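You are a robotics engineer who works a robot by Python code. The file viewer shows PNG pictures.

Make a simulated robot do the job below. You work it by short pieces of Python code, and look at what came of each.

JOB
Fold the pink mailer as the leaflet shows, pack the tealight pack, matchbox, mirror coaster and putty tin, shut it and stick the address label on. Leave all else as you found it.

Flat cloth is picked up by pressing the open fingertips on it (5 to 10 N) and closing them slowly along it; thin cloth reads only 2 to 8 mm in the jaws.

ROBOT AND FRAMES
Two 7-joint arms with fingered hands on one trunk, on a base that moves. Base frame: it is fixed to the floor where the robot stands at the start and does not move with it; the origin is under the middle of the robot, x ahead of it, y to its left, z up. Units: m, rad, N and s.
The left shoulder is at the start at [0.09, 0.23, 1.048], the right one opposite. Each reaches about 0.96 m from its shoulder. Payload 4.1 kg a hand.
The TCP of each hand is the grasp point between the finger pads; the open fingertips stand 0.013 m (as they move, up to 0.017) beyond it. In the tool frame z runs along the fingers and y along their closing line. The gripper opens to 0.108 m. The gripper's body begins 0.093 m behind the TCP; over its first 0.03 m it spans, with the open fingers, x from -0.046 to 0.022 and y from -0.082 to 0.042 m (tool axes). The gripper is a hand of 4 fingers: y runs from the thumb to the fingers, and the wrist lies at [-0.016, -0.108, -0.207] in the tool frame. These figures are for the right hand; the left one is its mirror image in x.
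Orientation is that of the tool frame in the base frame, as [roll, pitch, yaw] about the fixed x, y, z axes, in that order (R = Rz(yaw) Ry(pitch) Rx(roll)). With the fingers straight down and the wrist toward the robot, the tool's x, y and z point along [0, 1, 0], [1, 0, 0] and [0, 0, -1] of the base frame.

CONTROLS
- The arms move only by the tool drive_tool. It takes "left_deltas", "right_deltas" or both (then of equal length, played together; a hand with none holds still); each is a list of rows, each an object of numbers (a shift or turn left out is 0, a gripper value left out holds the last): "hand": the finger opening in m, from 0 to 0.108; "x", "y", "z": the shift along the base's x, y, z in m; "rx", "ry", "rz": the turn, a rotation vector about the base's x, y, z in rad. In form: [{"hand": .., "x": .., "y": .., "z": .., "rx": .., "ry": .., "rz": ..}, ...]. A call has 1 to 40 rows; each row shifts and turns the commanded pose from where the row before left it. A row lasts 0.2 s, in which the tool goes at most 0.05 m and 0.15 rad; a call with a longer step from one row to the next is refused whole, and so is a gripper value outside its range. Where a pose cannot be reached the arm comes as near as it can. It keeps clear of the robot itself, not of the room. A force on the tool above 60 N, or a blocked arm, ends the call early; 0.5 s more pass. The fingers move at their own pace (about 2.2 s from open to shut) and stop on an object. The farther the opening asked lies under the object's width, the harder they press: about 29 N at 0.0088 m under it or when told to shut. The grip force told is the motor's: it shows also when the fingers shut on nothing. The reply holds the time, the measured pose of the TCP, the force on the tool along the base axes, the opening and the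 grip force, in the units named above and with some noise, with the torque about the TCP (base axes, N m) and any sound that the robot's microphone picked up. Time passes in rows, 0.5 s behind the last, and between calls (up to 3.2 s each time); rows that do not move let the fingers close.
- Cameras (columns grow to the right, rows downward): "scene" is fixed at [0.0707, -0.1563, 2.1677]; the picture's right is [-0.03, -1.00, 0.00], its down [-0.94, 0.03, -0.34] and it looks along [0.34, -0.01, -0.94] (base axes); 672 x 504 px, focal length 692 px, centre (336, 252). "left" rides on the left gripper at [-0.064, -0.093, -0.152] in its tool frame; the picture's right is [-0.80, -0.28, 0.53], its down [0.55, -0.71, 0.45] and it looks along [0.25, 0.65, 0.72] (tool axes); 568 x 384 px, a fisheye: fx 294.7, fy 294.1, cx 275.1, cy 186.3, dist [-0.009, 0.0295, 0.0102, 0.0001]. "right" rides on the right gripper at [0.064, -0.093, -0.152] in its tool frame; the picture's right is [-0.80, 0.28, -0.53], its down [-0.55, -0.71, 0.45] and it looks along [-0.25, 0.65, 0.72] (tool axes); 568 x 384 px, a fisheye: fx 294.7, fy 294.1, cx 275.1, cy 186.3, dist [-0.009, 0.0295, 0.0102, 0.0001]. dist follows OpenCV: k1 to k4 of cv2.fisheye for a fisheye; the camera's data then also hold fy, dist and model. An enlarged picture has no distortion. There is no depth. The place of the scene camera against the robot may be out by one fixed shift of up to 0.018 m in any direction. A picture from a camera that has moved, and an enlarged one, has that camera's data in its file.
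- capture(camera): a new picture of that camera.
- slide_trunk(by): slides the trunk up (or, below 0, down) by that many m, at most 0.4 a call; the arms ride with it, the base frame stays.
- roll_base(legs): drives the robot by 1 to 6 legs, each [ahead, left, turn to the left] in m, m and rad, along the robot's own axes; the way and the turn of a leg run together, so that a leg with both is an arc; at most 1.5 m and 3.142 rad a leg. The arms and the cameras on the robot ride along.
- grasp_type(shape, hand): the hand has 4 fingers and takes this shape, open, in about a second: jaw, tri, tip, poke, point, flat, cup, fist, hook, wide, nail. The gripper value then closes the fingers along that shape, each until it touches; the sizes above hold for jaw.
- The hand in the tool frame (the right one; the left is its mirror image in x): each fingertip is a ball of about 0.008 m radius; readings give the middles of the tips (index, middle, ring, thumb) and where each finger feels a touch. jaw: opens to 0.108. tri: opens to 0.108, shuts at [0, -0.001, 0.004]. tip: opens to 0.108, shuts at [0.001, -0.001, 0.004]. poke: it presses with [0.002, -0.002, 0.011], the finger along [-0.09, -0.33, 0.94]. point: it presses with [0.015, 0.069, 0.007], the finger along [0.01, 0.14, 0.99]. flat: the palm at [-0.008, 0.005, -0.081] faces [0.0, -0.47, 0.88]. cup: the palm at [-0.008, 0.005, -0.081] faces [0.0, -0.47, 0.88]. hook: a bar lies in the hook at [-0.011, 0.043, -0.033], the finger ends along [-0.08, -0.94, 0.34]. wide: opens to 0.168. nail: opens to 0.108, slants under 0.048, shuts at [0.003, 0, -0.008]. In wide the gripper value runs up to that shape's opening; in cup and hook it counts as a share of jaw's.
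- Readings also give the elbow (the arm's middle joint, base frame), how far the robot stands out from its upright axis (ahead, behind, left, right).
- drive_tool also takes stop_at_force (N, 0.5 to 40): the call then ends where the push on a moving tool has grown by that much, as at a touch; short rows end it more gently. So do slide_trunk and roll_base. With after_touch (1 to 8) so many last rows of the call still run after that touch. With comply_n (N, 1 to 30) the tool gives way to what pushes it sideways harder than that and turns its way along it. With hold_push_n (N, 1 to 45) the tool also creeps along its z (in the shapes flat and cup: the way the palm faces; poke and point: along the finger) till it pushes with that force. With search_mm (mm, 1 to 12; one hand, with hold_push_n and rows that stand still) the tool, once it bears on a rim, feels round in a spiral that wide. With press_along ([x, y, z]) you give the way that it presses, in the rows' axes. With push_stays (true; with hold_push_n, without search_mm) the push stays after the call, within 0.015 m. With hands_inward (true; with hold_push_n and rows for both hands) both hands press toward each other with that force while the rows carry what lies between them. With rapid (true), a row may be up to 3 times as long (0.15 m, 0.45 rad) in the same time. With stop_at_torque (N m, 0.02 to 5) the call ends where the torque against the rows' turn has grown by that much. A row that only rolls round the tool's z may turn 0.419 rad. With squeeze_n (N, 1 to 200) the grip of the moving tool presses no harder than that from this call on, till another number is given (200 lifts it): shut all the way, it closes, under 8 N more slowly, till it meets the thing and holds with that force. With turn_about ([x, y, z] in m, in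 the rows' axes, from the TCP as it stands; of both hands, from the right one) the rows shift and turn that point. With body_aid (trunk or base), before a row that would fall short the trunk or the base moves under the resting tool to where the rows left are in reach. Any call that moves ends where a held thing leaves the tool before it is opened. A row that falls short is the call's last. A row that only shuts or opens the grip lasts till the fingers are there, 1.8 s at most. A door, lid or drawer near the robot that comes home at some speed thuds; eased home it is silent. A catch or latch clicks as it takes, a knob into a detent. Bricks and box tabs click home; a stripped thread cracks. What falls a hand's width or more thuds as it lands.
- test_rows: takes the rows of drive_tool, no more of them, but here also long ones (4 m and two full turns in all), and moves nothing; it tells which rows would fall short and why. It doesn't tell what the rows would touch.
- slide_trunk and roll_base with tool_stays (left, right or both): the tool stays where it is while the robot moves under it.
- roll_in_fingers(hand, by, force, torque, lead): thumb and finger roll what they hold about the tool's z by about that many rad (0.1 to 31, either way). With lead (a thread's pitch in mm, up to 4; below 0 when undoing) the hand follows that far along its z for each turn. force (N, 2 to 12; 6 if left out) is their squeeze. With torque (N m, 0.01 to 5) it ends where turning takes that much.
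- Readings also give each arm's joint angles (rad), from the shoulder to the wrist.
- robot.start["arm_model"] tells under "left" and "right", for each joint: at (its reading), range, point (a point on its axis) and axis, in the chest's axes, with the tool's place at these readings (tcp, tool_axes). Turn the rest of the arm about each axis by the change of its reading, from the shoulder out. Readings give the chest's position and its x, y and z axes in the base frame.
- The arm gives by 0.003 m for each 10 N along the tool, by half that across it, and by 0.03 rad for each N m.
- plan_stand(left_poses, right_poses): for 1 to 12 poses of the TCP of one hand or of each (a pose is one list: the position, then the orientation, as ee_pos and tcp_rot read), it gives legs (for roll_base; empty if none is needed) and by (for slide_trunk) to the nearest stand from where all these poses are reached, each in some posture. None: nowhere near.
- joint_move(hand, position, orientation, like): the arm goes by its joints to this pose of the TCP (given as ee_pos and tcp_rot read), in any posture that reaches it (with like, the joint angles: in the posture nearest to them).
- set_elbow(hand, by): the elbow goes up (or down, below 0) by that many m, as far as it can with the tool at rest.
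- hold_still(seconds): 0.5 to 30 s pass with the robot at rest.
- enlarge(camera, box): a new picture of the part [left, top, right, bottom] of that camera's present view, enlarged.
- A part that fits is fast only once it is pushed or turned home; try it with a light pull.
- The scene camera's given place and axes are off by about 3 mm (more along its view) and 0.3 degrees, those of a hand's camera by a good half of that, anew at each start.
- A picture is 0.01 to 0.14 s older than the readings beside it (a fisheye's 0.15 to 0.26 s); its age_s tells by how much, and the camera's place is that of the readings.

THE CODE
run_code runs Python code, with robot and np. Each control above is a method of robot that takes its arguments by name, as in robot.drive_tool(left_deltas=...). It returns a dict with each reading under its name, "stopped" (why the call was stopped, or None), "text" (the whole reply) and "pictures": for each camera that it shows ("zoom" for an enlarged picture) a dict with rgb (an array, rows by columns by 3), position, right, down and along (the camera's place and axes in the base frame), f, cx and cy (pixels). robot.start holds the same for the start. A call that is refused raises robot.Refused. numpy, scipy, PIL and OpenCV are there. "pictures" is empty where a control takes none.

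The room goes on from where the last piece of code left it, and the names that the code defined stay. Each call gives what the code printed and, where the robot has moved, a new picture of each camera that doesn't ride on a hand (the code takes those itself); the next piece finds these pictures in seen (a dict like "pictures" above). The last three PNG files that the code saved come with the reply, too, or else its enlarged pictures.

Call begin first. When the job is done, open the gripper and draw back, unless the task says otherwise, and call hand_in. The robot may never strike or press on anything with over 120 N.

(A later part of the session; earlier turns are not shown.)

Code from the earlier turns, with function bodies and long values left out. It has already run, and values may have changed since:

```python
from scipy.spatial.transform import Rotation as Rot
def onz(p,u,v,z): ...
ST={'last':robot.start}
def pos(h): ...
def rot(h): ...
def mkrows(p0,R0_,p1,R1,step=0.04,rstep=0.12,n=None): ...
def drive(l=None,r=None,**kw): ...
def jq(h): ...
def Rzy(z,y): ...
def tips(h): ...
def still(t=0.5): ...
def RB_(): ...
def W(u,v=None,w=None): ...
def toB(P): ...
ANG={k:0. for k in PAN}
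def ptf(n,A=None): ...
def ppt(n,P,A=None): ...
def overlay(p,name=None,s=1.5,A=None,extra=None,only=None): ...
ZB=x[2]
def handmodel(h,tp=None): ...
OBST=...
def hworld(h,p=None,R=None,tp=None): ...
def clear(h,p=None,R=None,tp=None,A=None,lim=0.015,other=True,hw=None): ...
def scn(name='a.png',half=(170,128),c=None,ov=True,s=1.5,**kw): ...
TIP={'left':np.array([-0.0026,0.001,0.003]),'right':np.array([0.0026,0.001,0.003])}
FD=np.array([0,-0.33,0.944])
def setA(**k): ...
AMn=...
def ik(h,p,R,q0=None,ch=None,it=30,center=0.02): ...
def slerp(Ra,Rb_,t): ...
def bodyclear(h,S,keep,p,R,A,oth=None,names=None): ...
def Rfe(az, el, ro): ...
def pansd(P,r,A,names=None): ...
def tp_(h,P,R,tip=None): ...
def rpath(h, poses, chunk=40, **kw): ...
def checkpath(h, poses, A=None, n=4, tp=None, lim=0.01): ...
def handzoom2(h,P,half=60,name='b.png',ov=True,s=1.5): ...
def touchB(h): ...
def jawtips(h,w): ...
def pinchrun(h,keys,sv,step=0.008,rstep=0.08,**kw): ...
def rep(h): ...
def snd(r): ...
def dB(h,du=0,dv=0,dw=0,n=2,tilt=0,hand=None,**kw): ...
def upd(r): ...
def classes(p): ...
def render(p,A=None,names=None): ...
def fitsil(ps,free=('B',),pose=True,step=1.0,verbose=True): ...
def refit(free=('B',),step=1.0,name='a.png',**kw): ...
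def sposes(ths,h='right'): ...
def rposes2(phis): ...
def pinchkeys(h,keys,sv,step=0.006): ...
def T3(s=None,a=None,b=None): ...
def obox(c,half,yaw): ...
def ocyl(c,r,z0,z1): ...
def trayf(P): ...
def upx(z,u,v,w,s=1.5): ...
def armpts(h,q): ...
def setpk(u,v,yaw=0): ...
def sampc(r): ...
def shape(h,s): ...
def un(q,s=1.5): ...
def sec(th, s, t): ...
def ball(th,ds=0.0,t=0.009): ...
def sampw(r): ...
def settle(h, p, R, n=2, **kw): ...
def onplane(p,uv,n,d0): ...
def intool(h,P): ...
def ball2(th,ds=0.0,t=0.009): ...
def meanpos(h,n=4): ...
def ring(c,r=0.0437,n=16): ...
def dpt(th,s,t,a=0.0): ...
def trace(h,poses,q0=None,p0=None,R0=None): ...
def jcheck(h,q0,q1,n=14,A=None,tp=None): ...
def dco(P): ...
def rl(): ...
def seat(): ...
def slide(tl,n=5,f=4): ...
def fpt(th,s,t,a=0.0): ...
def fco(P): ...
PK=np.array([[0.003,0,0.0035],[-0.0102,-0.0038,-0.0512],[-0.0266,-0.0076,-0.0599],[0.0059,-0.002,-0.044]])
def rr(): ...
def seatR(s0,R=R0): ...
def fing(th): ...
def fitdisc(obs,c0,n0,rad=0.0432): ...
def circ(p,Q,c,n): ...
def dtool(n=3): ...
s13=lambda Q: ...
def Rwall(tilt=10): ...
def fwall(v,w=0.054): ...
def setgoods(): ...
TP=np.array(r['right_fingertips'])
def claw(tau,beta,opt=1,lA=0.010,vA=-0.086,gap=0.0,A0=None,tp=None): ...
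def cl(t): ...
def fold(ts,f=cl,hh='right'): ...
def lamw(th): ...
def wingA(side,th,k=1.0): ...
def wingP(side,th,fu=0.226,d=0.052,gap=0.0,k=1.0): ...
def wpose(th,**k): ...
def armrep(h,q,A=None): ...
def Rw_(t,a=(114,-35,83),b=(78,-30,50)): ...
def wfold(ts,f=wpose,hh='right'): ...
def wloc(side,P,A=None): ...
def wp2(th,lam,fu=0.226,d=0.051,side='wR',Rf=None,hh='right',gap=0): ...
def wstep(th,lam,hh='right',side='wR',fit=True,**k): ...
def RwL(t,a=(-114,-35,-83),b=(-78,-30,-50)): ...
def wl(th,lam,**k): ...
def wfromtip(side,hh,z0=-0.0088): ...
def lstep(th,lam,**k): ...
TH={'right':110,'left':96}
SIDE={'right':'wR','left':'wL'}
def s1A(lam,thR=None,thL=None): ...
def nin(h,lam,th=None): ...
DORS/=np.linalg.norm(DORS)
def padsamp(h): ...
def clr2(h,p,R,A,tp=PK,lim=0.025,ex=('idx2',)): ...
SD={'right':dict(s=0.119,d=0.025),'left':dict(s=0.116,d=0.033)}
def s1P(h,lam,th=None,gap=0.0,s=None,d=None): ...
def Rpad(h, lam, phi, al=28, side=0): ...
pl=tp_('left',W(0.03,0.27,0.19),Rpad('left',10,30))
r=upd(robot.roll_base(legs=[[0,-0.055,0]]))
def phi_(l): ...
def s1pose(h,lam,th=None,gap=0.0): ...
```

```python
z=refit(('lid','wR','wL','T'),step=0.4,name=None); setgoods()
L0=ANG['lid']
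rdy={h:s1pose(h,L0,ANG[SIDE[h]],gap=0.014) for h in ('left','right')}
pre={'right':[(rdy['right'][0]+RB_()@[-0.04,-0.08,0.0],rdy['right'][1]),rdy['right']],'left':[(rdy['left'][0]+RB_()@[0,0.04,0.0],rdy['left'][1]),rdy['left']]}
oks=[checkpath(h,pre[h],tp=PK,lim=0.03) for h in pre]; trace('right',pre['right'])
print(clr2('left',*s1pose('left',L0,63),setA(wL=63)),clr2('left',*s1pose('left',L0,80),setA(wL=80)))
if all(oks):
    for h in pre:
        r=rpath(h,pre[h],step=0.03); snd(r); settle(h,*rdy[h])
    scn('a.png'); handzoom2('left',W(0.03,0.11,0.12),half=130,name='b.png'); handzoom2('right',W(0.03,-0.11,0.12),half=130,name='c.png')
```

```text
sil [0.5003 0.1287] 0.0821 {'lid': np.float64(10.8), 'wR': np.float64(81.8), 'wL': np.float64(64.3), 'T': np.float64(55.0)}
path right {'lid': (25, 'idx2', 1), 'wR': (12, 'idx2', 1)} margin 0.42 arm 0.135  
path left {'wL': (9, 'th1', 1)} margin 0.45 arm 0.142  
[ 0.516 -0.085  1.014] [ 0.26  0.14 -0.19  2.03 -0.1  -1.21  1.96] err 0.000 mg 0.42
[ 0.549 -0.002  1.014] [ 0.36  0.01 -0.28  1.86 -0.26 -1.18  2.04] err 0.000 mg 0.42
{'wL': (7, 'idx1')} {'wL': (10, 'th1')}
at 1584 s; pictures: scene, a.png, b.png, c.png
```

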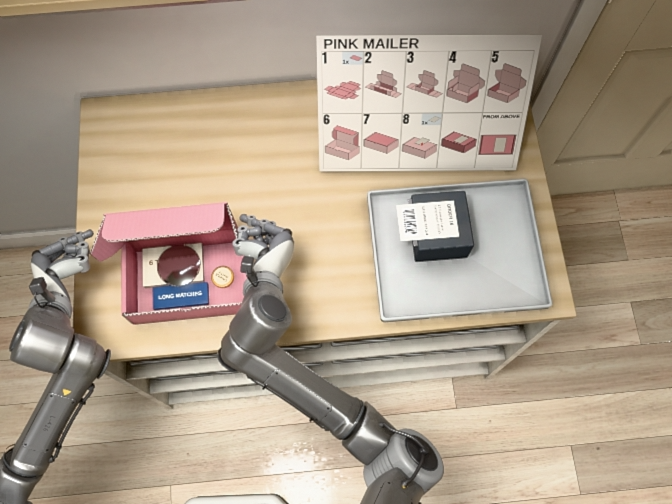

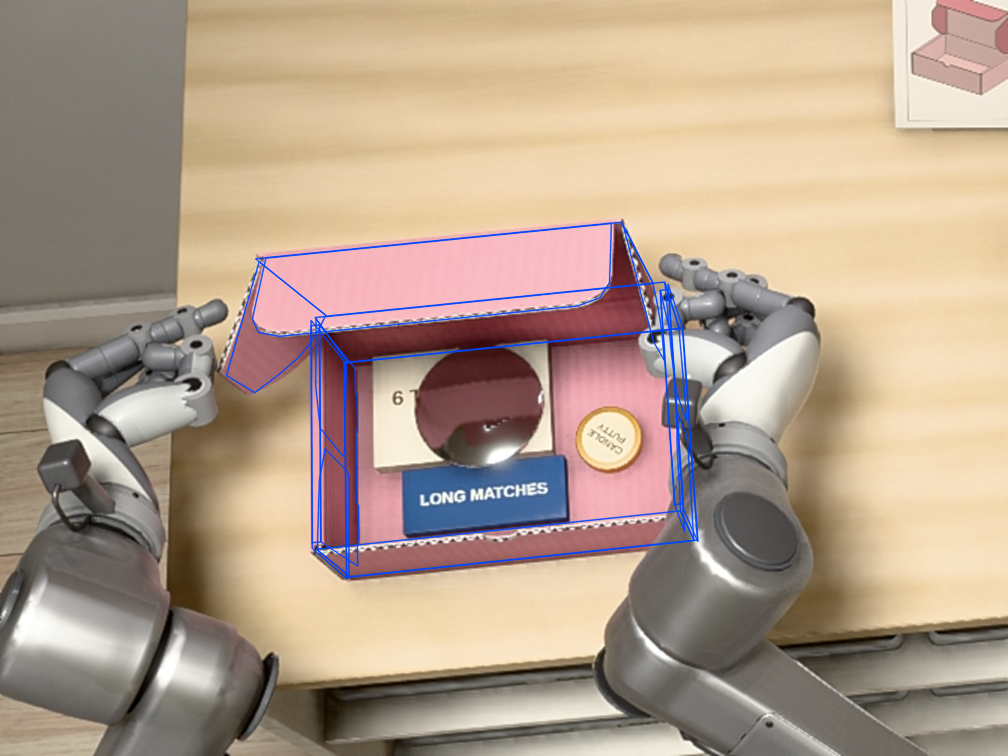

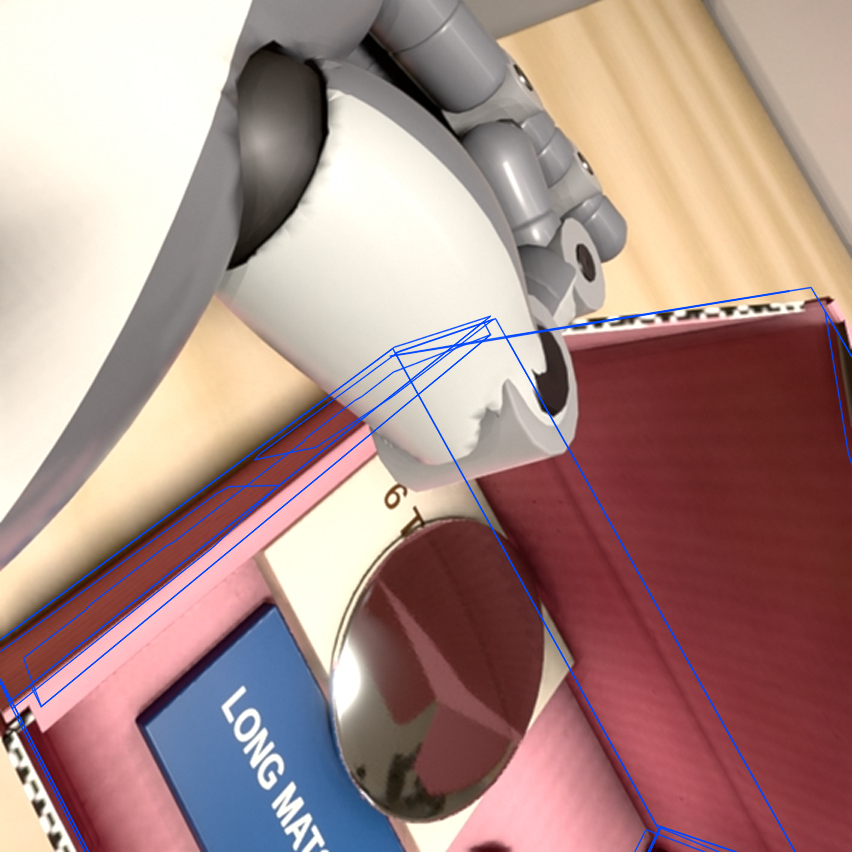

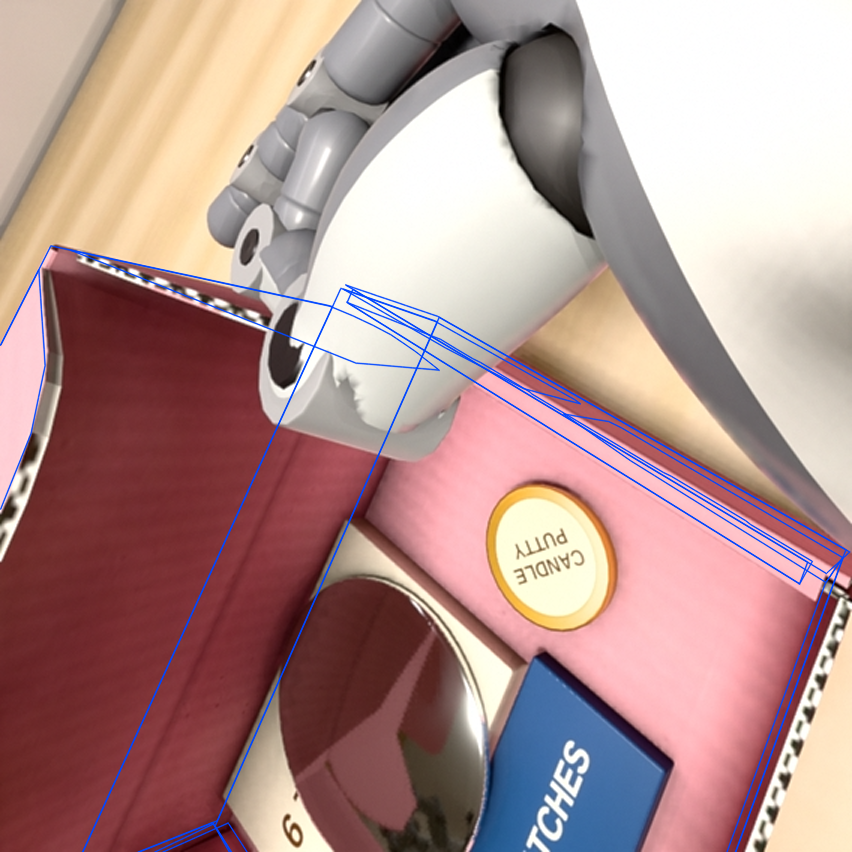

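```python
zl=handzoom2('left',W(0.03,0.11,0.12),half=130,name='b.png',ov=False); zr=handzoom2('right',W(0.03,-0.11,0.12),half=130,name='c.png',ov=False)
def rayB(z,q):
    u,v=un(q); a=toB(onz(z,u,v,ZB)); b=toB(onz(z,u,v,ZB+0.1)); return b,(a-b)
for z,qs in ((zl,[(590,505),(680,660)]),(zr,[(262,515),(170,725)])):
    for q in qs:
        b,d=rayB(z,q); print(q,[np.round(b+d*(0.1-w)/0.1,4) for w in (0.0777,0.074)])
print('front corners',[np.round(b+d*(0.1-0.078)/0.1,4) for b,d in (rayB(zl,(12,735)),rayB(zr,(840,592)))])
```

```text
(590, 505) [array([0.0765, 0.0391, 0.0777]), array([0.0788, 0.0372, 0.074 ])]
(680, 660) [array([ 0.0776, -0.0257,  0.0777]), array([ 0.08  , -0.0286,  0.074 ])]
(262, 515) [array([ 0.07  , -0.029 ,  0.0777]), array([ 0.0723, -0.0273,  0.074 ])]
(170, 725) [array([0.0688, 0.049 , 0.0777]), array([0.0711, 0.0519, 0.074 ])]
front corners [array([-0.0801,  0.1112,  0.078 ]), array([-0.0812, -0.1155,  0.078 ])]
at 1584 s; pictures: b.png, c.png
```

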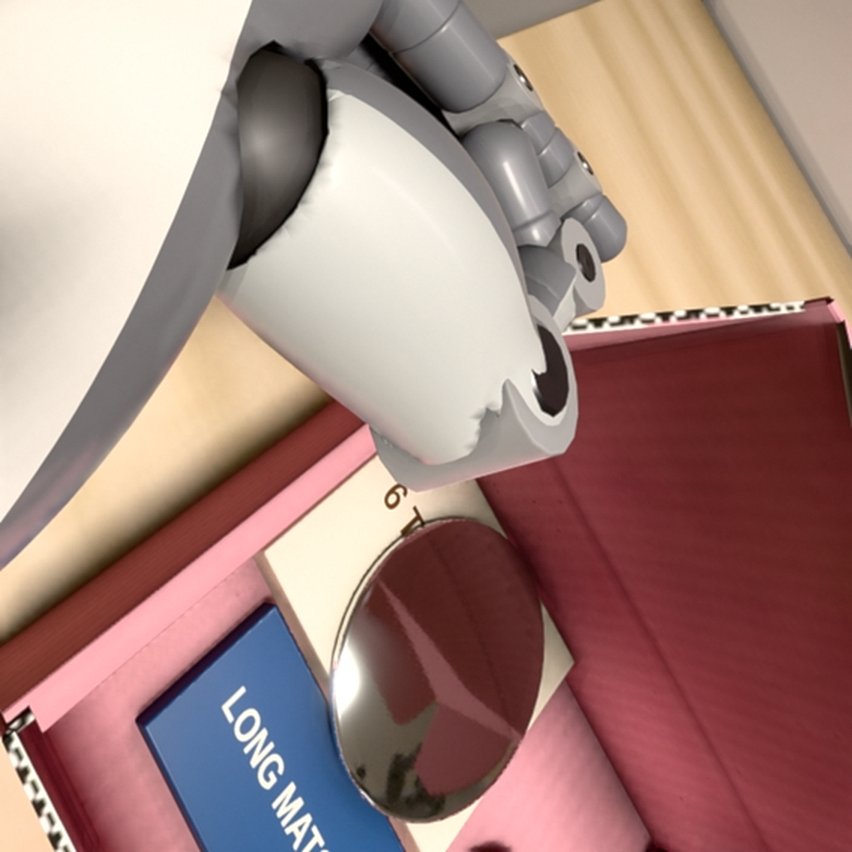

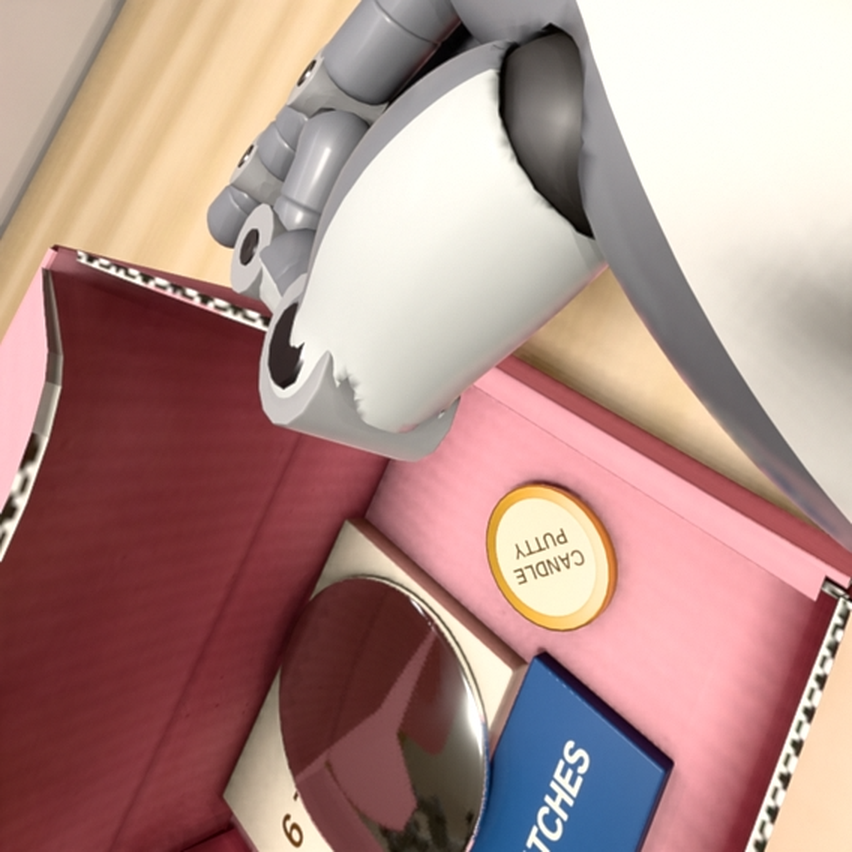

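```python
ANG['B']=89.5; ANG['lid']-=3
z=refit(('lid','wL','T'),step=0.4,name=None); setgoods(); L0=ANG['lid']
CMD={}
def dual(seq,gain=0.6,n=1,**kw):
    # seq: dict hand -> list of poses; deltas between planned poses, with part of the present error put right
    rows={}
    for h,ps in seq.items():
        p0,R0_=CMD.get(h,(pos(h),rot(h))); e=p0-pos(h); er=Rot.from_matrix(R0_@rot(h).T).as_rotvec()
        e=np.where(np.abs(e)>0.0006,e*gain,0); er=er*gain if np.linalg.norm(er)>0.012 else er*0
        p0=p0-e; R0_=Rot.from_rotvec(-er).as_matrix()@R0_; rr=[]
        for p,R in ps: rr+=mkrows(p0,R0_,p,R,n=n); p0,R0_=p,R
        rows[h[0]]=rr; CMD[h]=ps[-1]
    r=drive(**rows,**kw); snd(r); return r
def st2(t=0.6):
    r=still(t); B=RB_()
    for h in ('left','right'):
        tb=touchB(h); print('  ',h,'F',np.round(np.array(r[h+'_mean force'])@B,2),'tip',np.round(toB(tips(h)[0]),4),'err',np.round((pos(h)-CMD[h][0])@B*1000,1) if h in CMD else '',[None if a is None else a.tolist() for a in tb])
    return r
for thL,thR in [(68,83),(80,90)]:
    dual({'left':[s1pose('left',L0,thL)],'right':[s1pose('right',L0,thR)]},n=4); st2()
dual({'left':[s1pose('left',L0,93)],'right':[s1pose('right',L0,99)]},n=3); st2()
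ANG.update(wL=93,wR=99)
scn('a.png'); handzoom2('left',W(0.03,0.11,0.12),half=130,name='b.png'); handzoom2('right',W(0.03,-0.11,0.12),half=130,name='c.png')
```

```text
sil [0.5002 0.1281] 0.0806 {'lid': np.float64(7.7), 'wL': np.float64(63.9), 'T': np.float64(56.2)}
   left F [ 0.57  0.43 -0.5 ] tip [0.0364 0.129  0.1908] err [1.4 1.7 1.1] [[0.0343, 0.1228, 0.1895], None, None, None]
   right F [-0.16 -0.83  0.27] tip [ 0.0389 -0.1183  0.1919] err [-0.1 -0.  -1.4] [[0.0371, -0.1116, 0.1912], None, None, None]
   left F [-0.08  0.94 -0.06] tip [0.0346 0.122  0.1867] err [ 0.7  0.1 -0.9] [[0.0322, 0.1168, 0.1867], None, None, None]
   right F [-0.05 -0.99 -0.26] tip [ 0.0399 -0.1176  0.1929] err [ 0.6 -0.7  1.6] [[0.0388, -0.1112, 0.194], None, None, None]
   left F [ 0.13  2.9  -1.6 ] tip [0.0251 0.1106 0.1936] err [0.7 1.2 0.3] [[0.0252, 0.105, 0.1937], None, None, None]
   right F [ 0.14 -2.8   0.39] tip [ 0.0357 -0.1101  0.1961] err [-0.6  0.4  2.1] [[0.0357, -0.1047, 0.1959], None, None, None]
at 1590 s; pictures: scene, a.png, b.png, c.png
```

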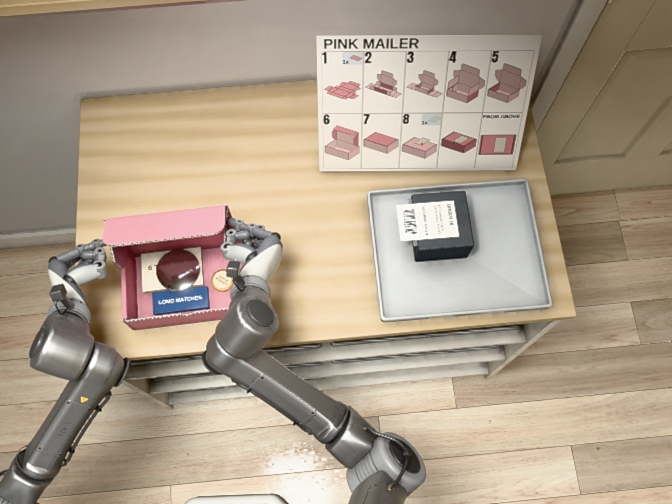

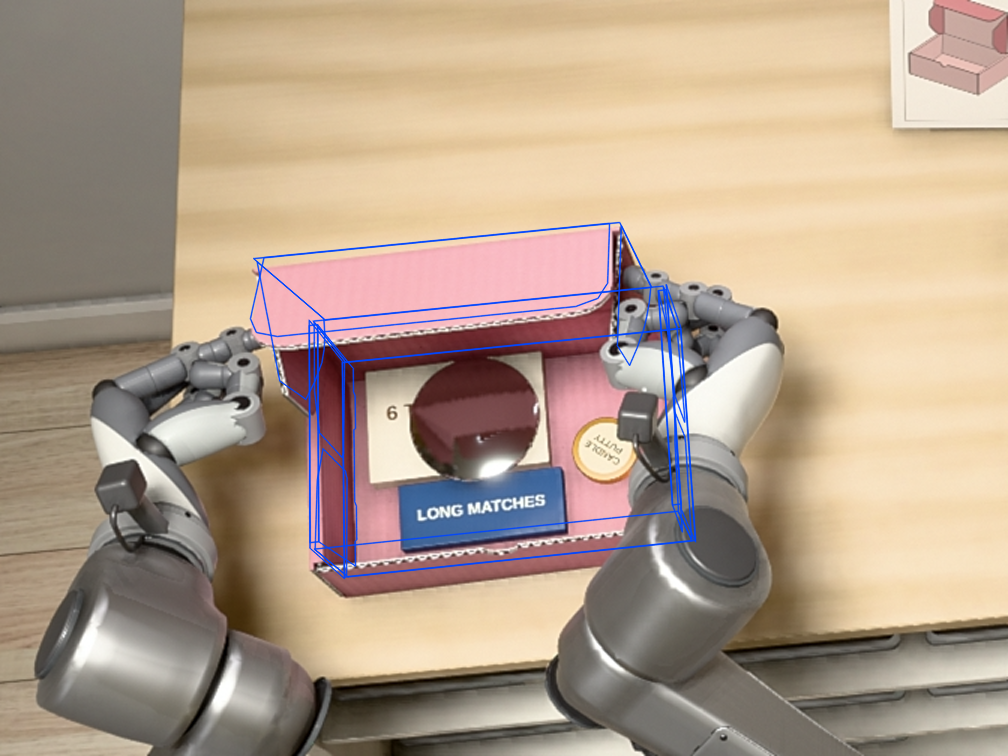

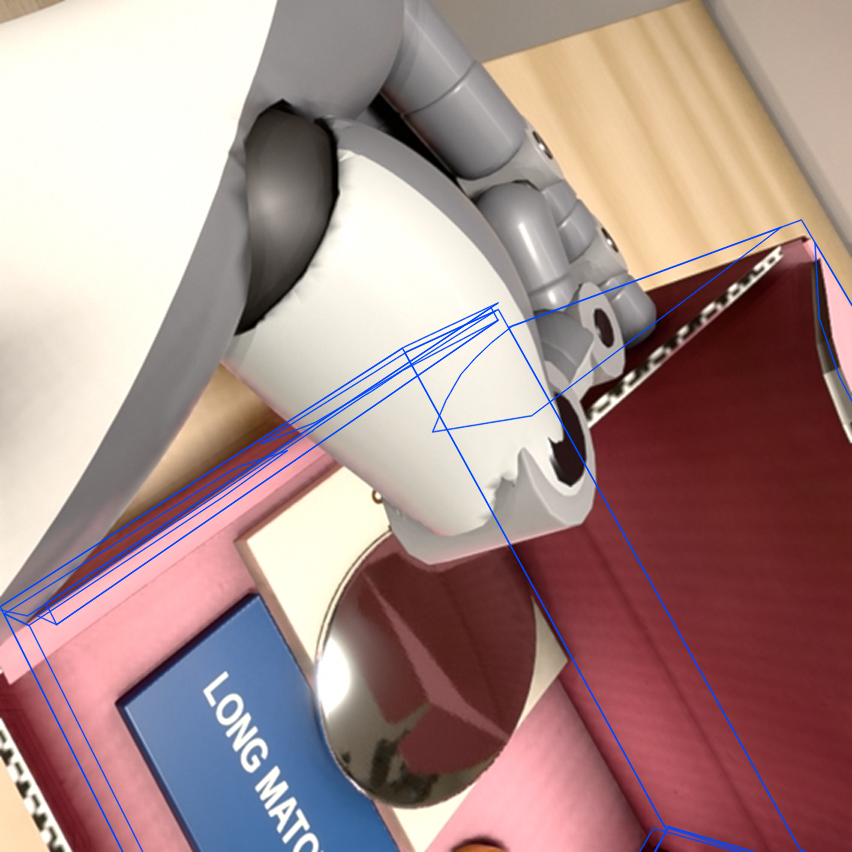

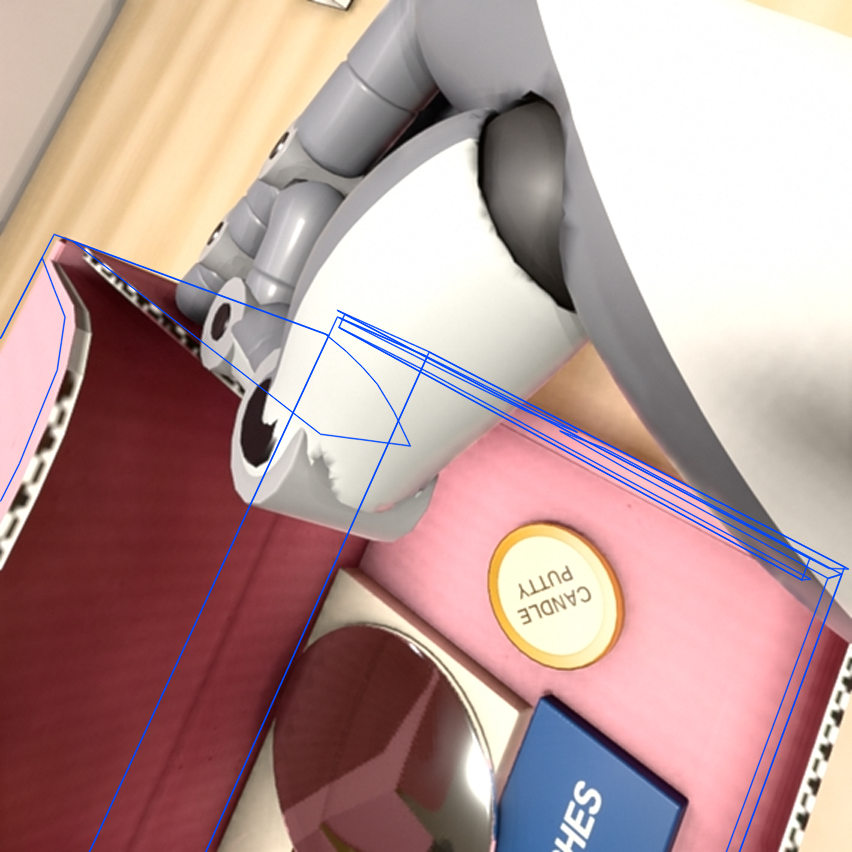

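```python
r=still(1.0); print(r['text'])
for h in ('left','right'):
    print(h,'planned tip',np.round(toB(CMD[h][0]+CMD[h][1]@TIP[h]),4),'s1P',np.round(toB(s1P(h,L0,93 if h=='left' else 99)),4),np.round(toB(s1P(h,L0,80 if h=='left' else 90)),4),'rot err',np.round(np.degrees(Rot.from_matrix(CMD[h][1]@rot(h).T).as_rotvec()),1))
```

```text
time_s: 1590.9
left_ee_pos: [0.5172, 0.2464, 1.0109]
left_tcp_rot: [-2.37, 1.077, -2.929]
left_contact_force: [-0.3, 3.3, -1.2]
left_mean force: [-0.31, 2.58, -0.9]
left_wrist_torque: [0.02, -0.04, -0.02]
left_grip_width: 0.0
left_finger_force: 0.1
left_shape: poke
left_fingertips: [[-0.0039, -0.0076, 0.0007], [0.0102, -0.0036, -0.0506], [0.0264, -0.0079, -0.059], [-0.0068, -0.0023, -0.0438]]
left_touch: [[-0.0046, -0.0122, 0.0029], -, -, -]
left_joint angles: [0.337, 0.199, -0.501, 1.955, -0.335, -1.285, 2.342]
left_elbow: [0.052, 0.4086, 0.9242]
right_ee_pos: [0.5429, 0.0181, 1.0142]
right_tcp_rot: [-2.353, -1.066, -0.144]
right_contact_force: [0.9, -1.2, 0.6]
right_mean force: [-0.32, -1.52, 0.96]
right_wrist_torque: [-0.01, -0.01, 0.0]
right_grip_width: 0.0
right_finger_force: 0.0
right_shape: poke
right_fingertips: [[0.0015, 0.0027, 0.004], [-0.01, -0.0043, -0.0503], [-0.0265, -0.0076, -0.0592], [0.0061, -0.0028, -0.0439]]
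right_touch: [[0.0018, -0.0028, 0.0079], -, -, -]
right_joint angles: [0.483, 0.401, -0.681, 1.909, -0.188, -1.274, 2.571]
right_elbow: [0.1087, -0.2391, 0.9627]
trunk travel left (down, up): [-0.777, 0.163]
robot x, y, heading: [-0.1752, 0.1183, 0.004]
stands out: [0.732, 0.289, 0.361, 0.431]
chest position: [-0.1687, 0.1164, 1.2705]
chest axes: [[1.0, 0.0079, -0.0035], [-0.0079, 1.0, 0.0], [0.0035, 0.0, 1.0]]
left planned tip [0.0298 0.1147 0.1886] s1P [0.0298 0.1147 0.1886] [0.0322 0.1221 0.1889] rot err [-0.  -0.1 -0.3]
right planned tip [ 0.0367 -0.1124  0.1925] s1P [ 0.0367 -0.1124  0.1925] [ 0.0377 -0.1165  0.1926] rot err [ 0.2 -0.3 -0.2]
at 1591 s; pictures: scene
```

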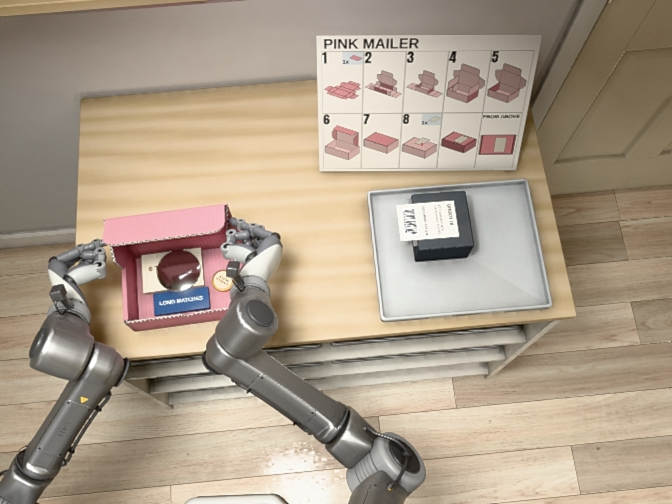

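```python
for k in range(8):
    r=still(0.5); print(r['time_s'],r['left_fingertips'][0],r['left_finger_force'],r['left_mean force'],'|',r['right_fingertips'][0],r['right_finger_force'],r['right_mean force'])
ANG.update(wL=98,wR=100)
z=scn(name=None,c=W(0.01,0,0.05)); fitsil(z,('lid','wL','wR'),pose=True,step=0.5); overlay(z,'a.png')
```

```text
1591.4 [-0.0036, -0.0068, 0.0002] 0.0 [-0.48, 2.06, -1.47] | [0.0019, 0.0017, 0.0029] 0.0 [0.53, -1.57, 0.41]
1591.9 [-0.0036, -0.0068, 0.0002] 0.0 [-0.45, 2.77, -1.35] | [0.003, -0.0013, 0.0029] 0.0 [0.84, -2.64, 0.05]
1592.4 [-0.0036, -0.0068, 0.0002] 0.0 [-0.37, 2.56, -1.41] | [0.0035, -0.0004, 0.0036] 0.0 [0.33, -1.97, -0.8]
1592.9 [-0.0036, -0.0068, 0.0002] 0.0 [0.16, 2.19, -0.88] | [0.001, 0.0012, 0.0046] 0.1 [0.21, -1.71, 0.27]
1593.4 [-0.0036, -0.0068, 0.0002] 0.0 [-0.25, 2.48, -0.71] | [0.001, 0.0012, 0.0046] 0.1 [0.07, -1.8, 0.23]
1593.9 [-0.0036, -0.0068, 0.0002] 0.0 [-0.12, 1.99, -0.91] | [0.0018, 0.0008, 0.0034] 0.1 [0.43, -1.32, 0.65]
1594.4 [-0.0036, -0.0068, 0.0002] 0.1 [-0.05, 2.44, -0.72] | [0.0021, 0.0008, 0.0039] 0.0 [0.52, -1.81, 0.18]
1594.9 [-0.0036, -0.0068, 0.0002] 0.0 [0.07, 2.36, -0.99] | [0.0021, 0.0013, 0.0026] 0.0 [0.44, -2.25, 0.01]
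sil [0.4904 0.1256] 0.1141 {'lid': np.float64(6.1), 'wL': np.float64(99.8), 'wR': np.float64(101.7)}
at 1595 s; pictures: scene, a.png
```

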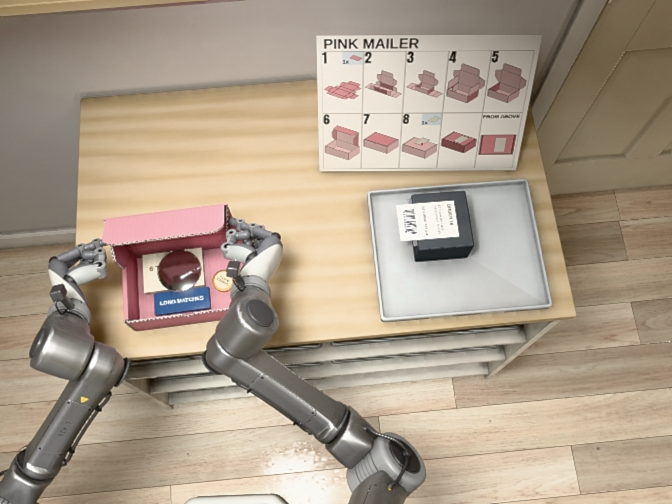

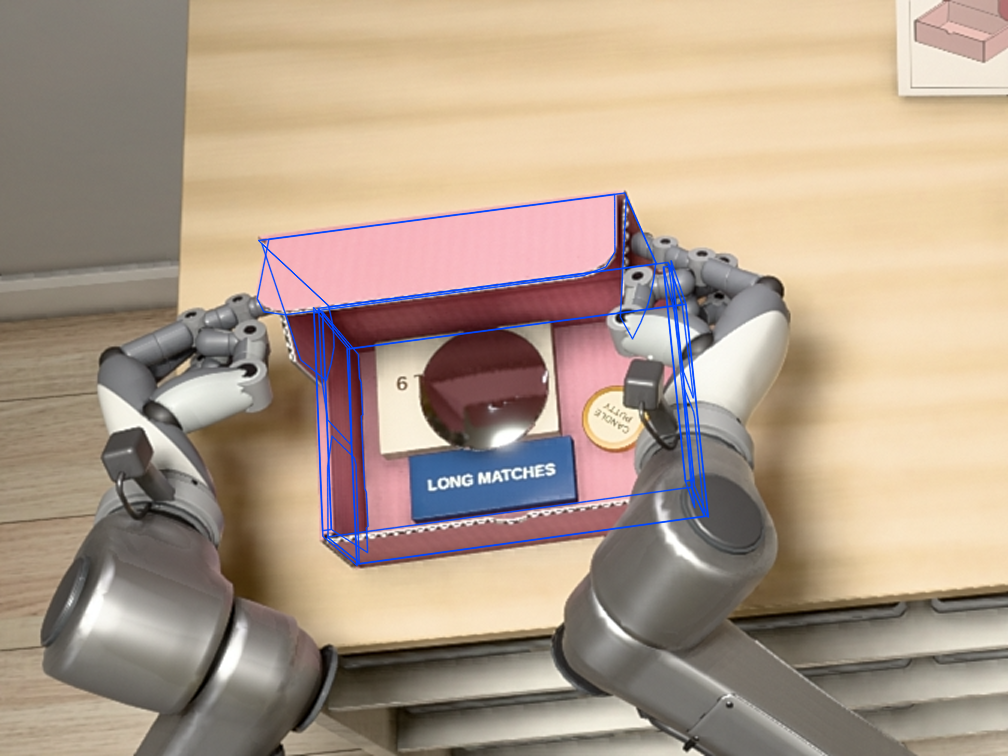

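```python
setgoods()
for h in ('left','right'): print(h,wloc(SIDE[h],tips(h)[0]))
def mkswing():
    ref={}
    for h in ('left','right'):
        tl=np.array(ST['last'][h+'_fingertips'][0]) if h=='left' else TIP[h]; Pw=pos(h)+rot(h)@tl
        Rn,t=ptf('lid'); ref[h]=((toB(Pw)-t)@Rn,tl,Rpad(h,ANG['lid'],phi_(ANG['lid'])).T@rot(h))
    return ref
SW=mkswing()
def swpose(h,lam,dv=0):
    q,tl,Rrel=SW[h]; R=Rpad(h,lam,phi_(lam))@Rrel; return (ppt('lid',q+[0,dv,0],setA(lid=lam))-R@tl,R)
CMD={h:(pos(h),rot(h)) for h in ('left','right')}
def swing(l0,l1,dl=2.0):
    ls=np.linspace(l0,l1,int(np.ceil(abs(l1-l0)/dl))+1)[1:]
    r=dual({h:[swpose(h,l) for l in ls] for h in ('left','right')},gain=0.4); r=st2(0.5); ANG['lid']=l1
    print('  fingers',r['left_fingertips'][0],r['right_fingertips'][0]); return r
r=swing(ANG['lid'],18)
if max(np.linalg.norm(r['left_mean force']),np.linalg.norm(r['right_mean force']))<6: r=swing(18,32)
z=scn(name=None,c=W(0.01,0,0.05)); fitsil(z,('lid',),pose=True,step=0.5); overlay(z,'a.png')
for h in ('left','right'): print(h,wloc(SIDE[h],tips(h)[0]))
handzoom2('left',W(0.03,0.11,0.10),half=130,name='b.png',ov=False); handzoom2('right',W(0.03,-0.11,0.10),half=130,name='c.png',ov=False)
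```

```text
left [ 0.2737  0.1352 -0.0076]
right [ 0.2724 -0.1293 -0.0108]
   left F [0.46 1.85 0.59] tip [0.0146 0.1099 0.1833] err [-0.5 -0.8 -0. ] [[0.0153, 0.1036, 0.1831], None, None, None]
   right F [ 0.29 -1.69 -0.21] tip [ 0.0199 -0.1106  0.1856] err [-0.1  1.3  1.2] [[0.0211, -0.1054, 0.184], None, None, None]
  fingers [-0.0043, -0.0067, 0.0002] [0.0029, -0.0008, 0.0034]
   left F [-0.01  0.88  0.32] tip [-0.0093  0.1106  0.1642] err [-1.  -0.1 -0.8] [[-0.0098, 0.1034, 0.1645], None, None, None]
   right F [ 0.03 -0.27  0.29] tip [-0.0082 -0.1069  0.1723] err [-0.1  2.7 -0.1] [[-0.0068, -0.0998, 0.1718], None, None, None]
  fingers [-0.0043, -0.0067, 0.0002] [0.0042, -0.0066, -0.0001]
sil [0.4902 0.1258] 0.1166 {'lid': np.float64(12.8)}
left [ 0.2575  0.1724 -0.0138]
right [ 0.2653 -0.1703 -0.0123]
at 1600 s; pictures: scene, a.png, b.png, c.png
```

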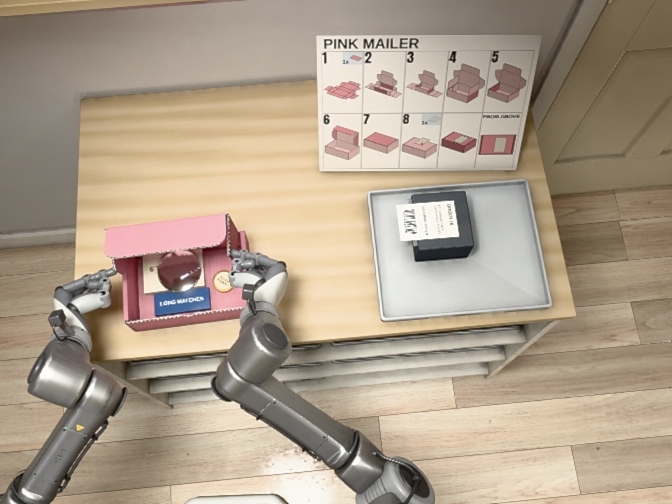

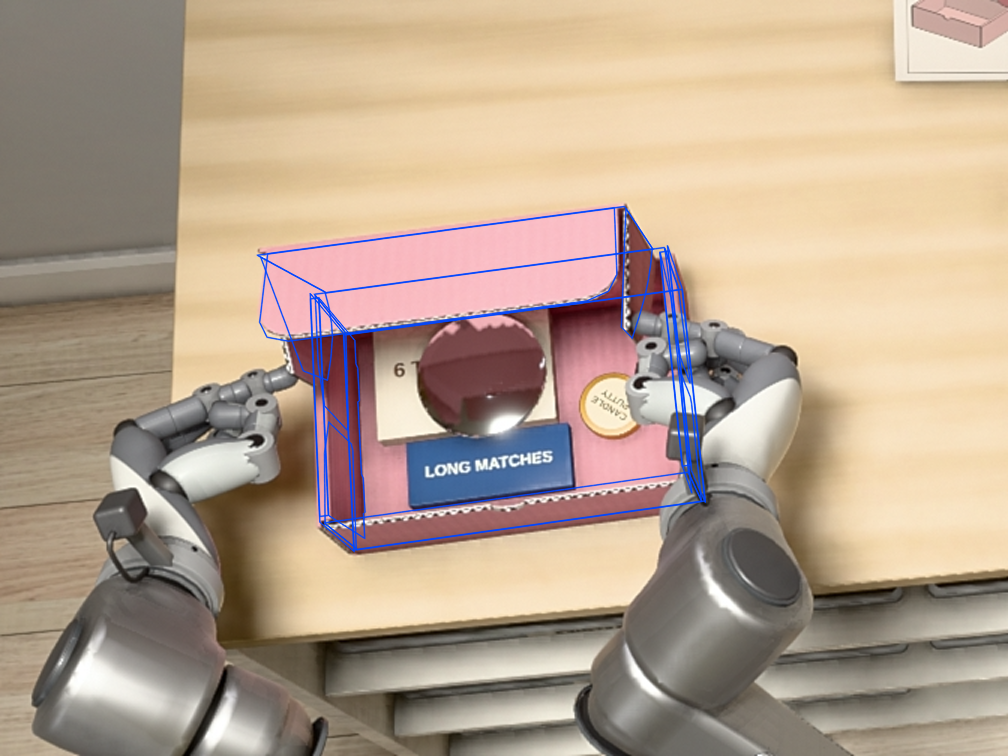

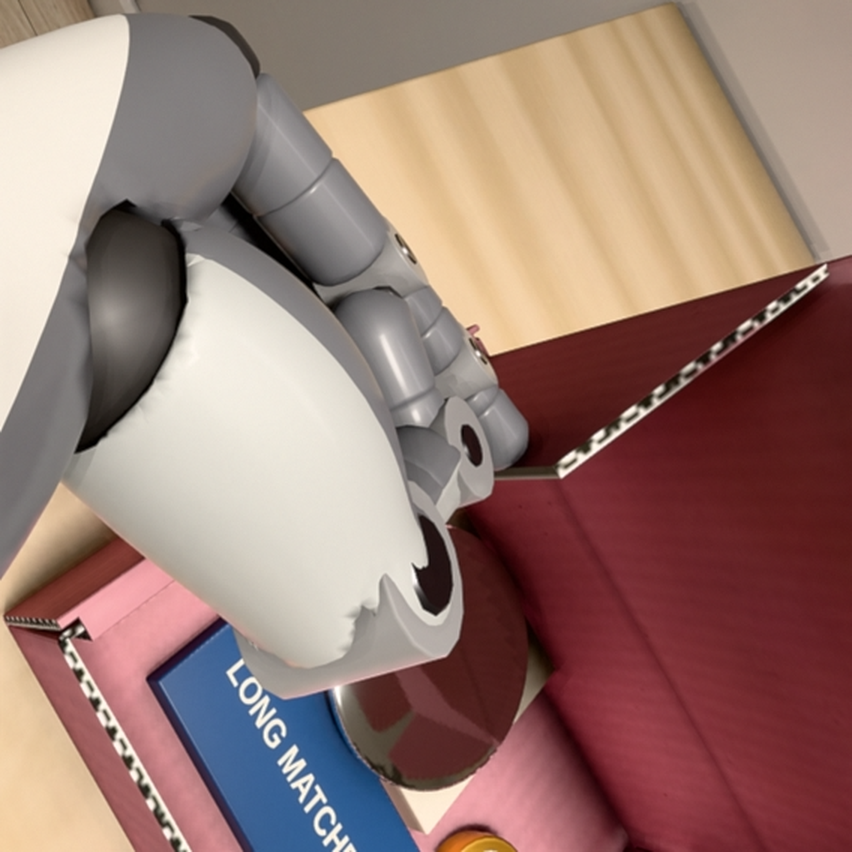

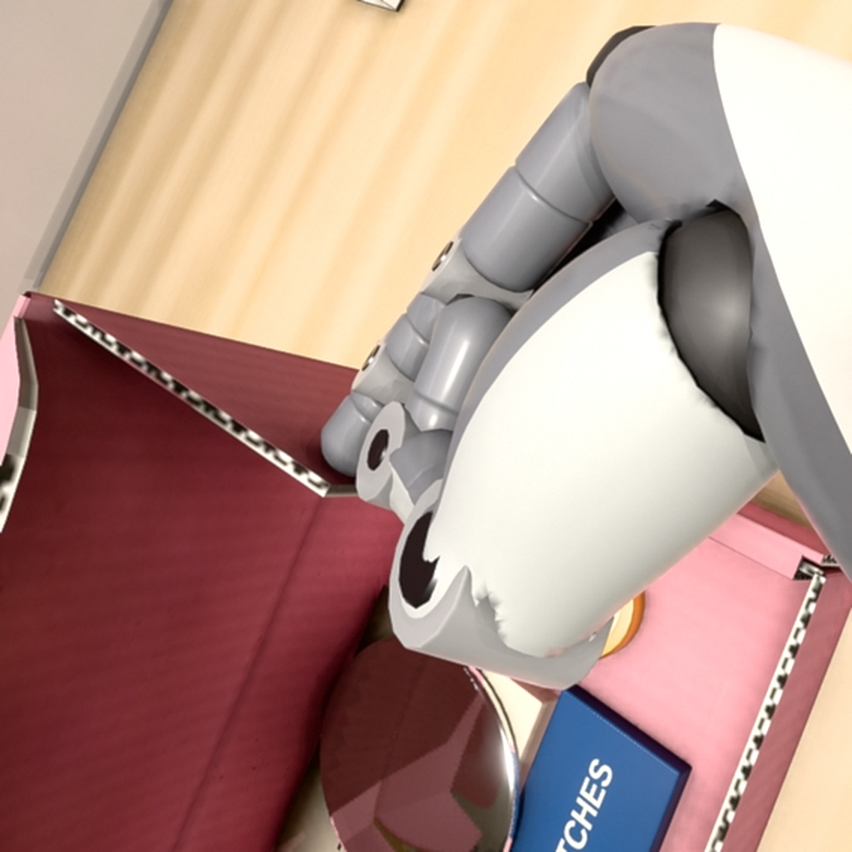

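```python
B=RB_()
CMD={h:(pos(h),rot(h)) for h in ('left','right')}
seq={h:[(pos(h)+B@np.array([0.012*min(1,t*2),sg*0.055*t,0.004*min(1,t*2)]),rot(h)) for t in np.linspace(0.1,1,10)] for h,sg in (('left',1),('right',-1))}
dual(seq); st2(1.0); print(ST['last']['left_fingertips'][0],ST['last']['right_fingertips'][0])
ANG.update(wL=66,wR=81,lid=9)
z=scn(name=None,c=W(0.01,0,0.05)); fitsil(z,('lid','wL','wR','T'),pose=True,step=0.5); overlay(z,'a.png'); setgoods()
```

```text
left F [-0.06  0.04  0.09] tip [0.0077 0.169  0.1652] err [0.6 1.3 0.7] []
   right F [ 0.06 -0.06 -0.15] tip [ 0.0075 -0.1654  0.1703] err [ 0.1 -0.1 -1.1] []
[-0.0035, -0.0014, 0.0026] [0.0028, -0.0003, 0.0025]
sil [0.489 0.124] 0.1107 {'lid': np.float64(9.5), 'wL': np.float64(67.7), 'wR': np.float64(81.8), 'T': np.float64(55.8)}
at 1604 s; pictures: scene, a.png
```

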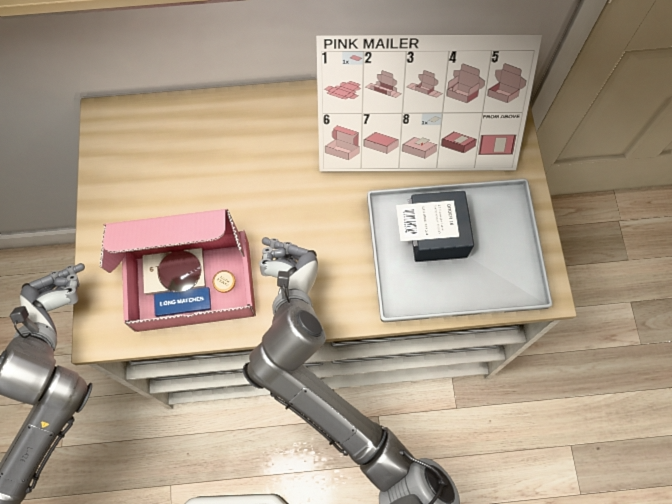

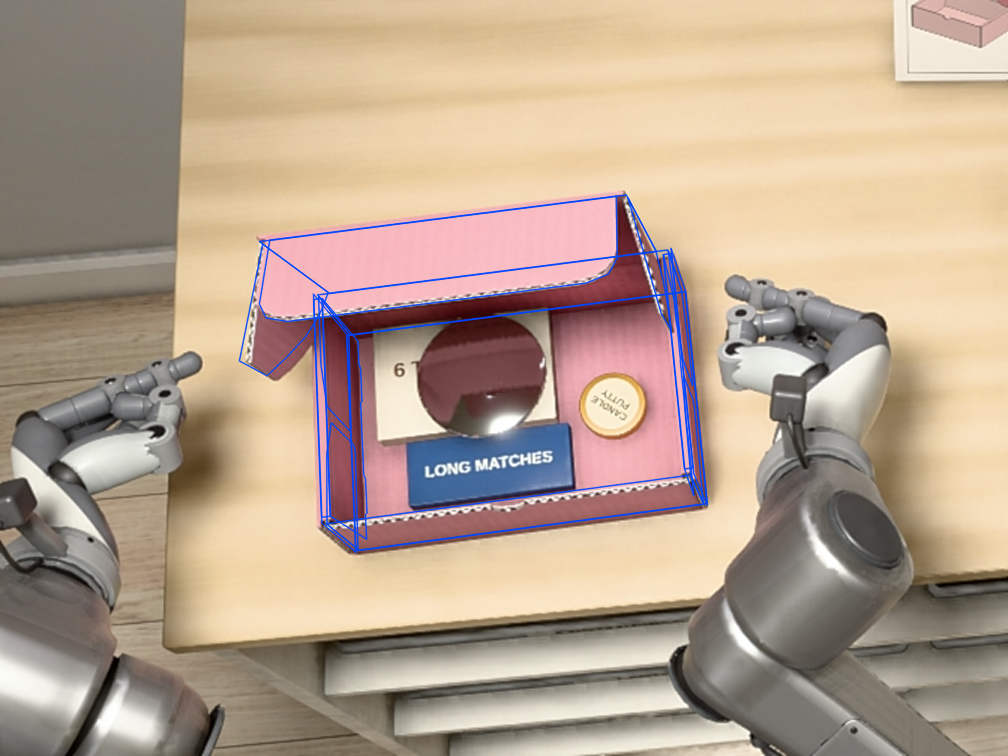

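```python
def tiptips(w):
    t=TP.copy(); t[0,1]=w/2+0.0085; t[3,1]=-(w/2+0.010); return t
def two(h,lam,th,par,T=62,gapA=0.0,gapB=0.0,w=None):
    # thumb on the wing, index on the tuck's root; par=(sA,dA,lB,vB,rho)
    sA,dA,lB,vB,rho=par; sg=1 if h=='left' else -1; side=SIDE[h]
    A=setA(lid=lam,T=T,wL=94,wR=101); A[side]=th
    PA=ppt(side,[0.1546+sA,sg*(0.1078+dA),-0.009-gapA],A); PB=ppt('T',[0.3043+lB,sg*vB,-0.009-gapB],A)
    L=np.linalg.norm(PB-PA); w=L-0.0185 if w is None else w; tp=tiptips(w); tm=tp*[-1 if h=='left' else 1,1,1]
    y=(PB-PA)/L; z0=-sg*RB_()[:,1]; z0=z0-y*(y@z0); z0/=np.linalg.norm(z0); z=Rot.from_rotvec(sg*y*np.radians(rho)).as_matrix()@z0
    R=np.c_[np.cross(y,z),y,z]; e=tm[0]-tm[3]; R=R@Rot.align_vectors([[0,1,0]],[e])[0].as_matrix()
    return (PA-R@tm[3],R),A,tp,w
def evaltwo(h,par,th,lams=(9,25,40,56),verbose=False):
    q=jq(h); m=1; mg=9; ok=True; am=1; rg=AMn[h][5]
    for i,l in enumerate(lams):
        (p,R),A,tp,w=two(h,l,th,par)
        S,nm=handmodel(h,tp); keep=~np.isin(nm,('idx2','th2')); m=min(m,bodyclear(h,S,keep,p,R,A))
        if i==0:
            pS,RS=pos(h),rot(h)
            for t in (0.25,0.5,0.75): q=ik(h,pS+(p-pS)*t,slerp(RS,R,t),q,it=12)[0]
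        q,ep,er=ik(h,p,R,q); ok&=ep<0.002 and er<0.02; mg=min(mg,np.minimum(q-rg[:,0],rg[:,1]-q).min())
        Pa,ra=armpts(h,q); am=min(am,min((f(Pa)-ra).min() for f in OBST.values()),pansd(Pa,ra,A))
        if verbose: print(l,np.round(q,2),clr2(h,p,R,A,tp,0.02,('idx2','th2')),'tool z',np.round(R[:,2]@RB_(),2))
    return m,mg,am,ok,w
for h,th in (('left',94),('right',101)):
    for par0 in [(0.112,0.045,0.016,0.082),(0.118,0.04,0.016,0.08)]:
        print(h,par0,[(rho,)+tuple(np.round(evaltwo(h,par0+(rho,),th),3)) for rho in (-45,-30,-15,0,15,30,45)])
```

```text
left (0.112, 0.045, 0.016, 0.082) [(-45, np.float64(0.006), np.float64(0.03), np.float64(0.05), np.float64(0.0), np.float64(0.053)), (-30, np.float64(0.01), np.float64(0.099), np.float64(0.081), np.float64(0.0), np.float64(0.053)), (-15, np.float64(0.011), np.float64(0.597), np.float64(0.085), np.float64(1.0), np.float64(0.053)), (0, np.float64(0.012), np.float64(0.86), np.float64(0.073), np.float64(1.0), np.float64(0.053)), (15, np.float64(0.012), np.float64(0.966), np.float64(0.049), np.float64(1.0), np.float64(0.053)), (30, np.float64(0.009), np.float64(0.777), np.float64(0.02), np.float64(1.0), np.float64(0.053)), (45, np.float64(0.001), np.float64(0.538), np.float64(0.02), np.float64(1.0), np.float64(0.053))]
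left (0.118, 0.04, 0.016, 0.08) [(-45, np.float64(0.006), np.float64(0.03), np.float64(0.067), np.float64(0.0), np.float64(0.047)), (-30, np.float64(0.011), np.float64(0.107), np.float64(0.1), np.float64(0.0), np.float64(0.047)), (-15, np.float64(0.013), np.float64(0.599), np.float64(0.103), np.float64(1.0), np.float64(0.047)), (0, np.float64(0.013), np.float64(0.986), np.float64(0.09), np.float64(1.0), np.float64(0.047)), (15, np.float64(0.013), np.float64(1.012), np.float64(0.064), np.float64(1.0), np.float64(0.047)), (30, np.float64(0.007), np.float64(0.841), np.float64(0.036), np.float64(1.0), np.float64(0.047)), (45, np.float64(-0.001), np.float64(0.579), np.float64(0.029), np.float64(1.0), np.float64(0.047))]
right (0.112, 0.045, 0.016, 0.082) [(-45, np.float64(-0.001), np.float64(0.03), np.float64(0.047), np.float64(0.0), np.float64(0.051)), (-30, np.float64(0.002), np.float64(0.03), np.float64(0.064), np.float64(0.0), np.float64(0.051)), (-15, np.float64(0.007), np.float64(0.041), np.float64(0.039), np.float64(0.0), np.float64(0.051)), (0, np.float64(0.011), np.float64(0.423), np.float64(0.022), np.float64(1.0), np.float64(0.051)), (15, np.float64(0.011), np.float64(0.616), np.float64(0.002), np.float64(1.0), np.float64(0.051)), (30, np.float64(0.008), np.float64(0.738), np.float64(-0.02), np.float64(1.0), np.float64(0.051)), (45, np.float64(-0.004), np.float64(0.641), np.float64(-0.013), np.float64(1.0), np.float64(0.051))]
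right (0.118, 0.04, 0.016, 0.08) [(-45, np.float64(0.001), np.float64(0.03), np.float64(0.067), np.float64(0.0), np.float64(0.045)), (-30, np.float64(0.003), np.float64(0.03), np.float64(0.068), np.float64(0.0), np.float64(0.045)), (-15, np.float64(0.006), np.float64(0.092), np.float64(0.055), np.float64(0.0), np.float64(0.045)), (0, np.float64(0.011), np.float64(0.557), np.float64(0.037), np.float64(1.0), np.float64(0.045)), (15, np.float64(0.012), np.float64(0.735), np.float64(0.023), np.float64(1.0), np.float64(0.045)), (30, np.float64(0.012), np.float64(0.843), np.float64(-0.002), np.float64(1.0), np.float64(0.045)), (45, np.float64(0.01), np.float64(0.686), np.float64(-0.002), np.float64(1.0), np.float64(0.045))]
at 1604 s; pictures: none, as the robot has not moved
```

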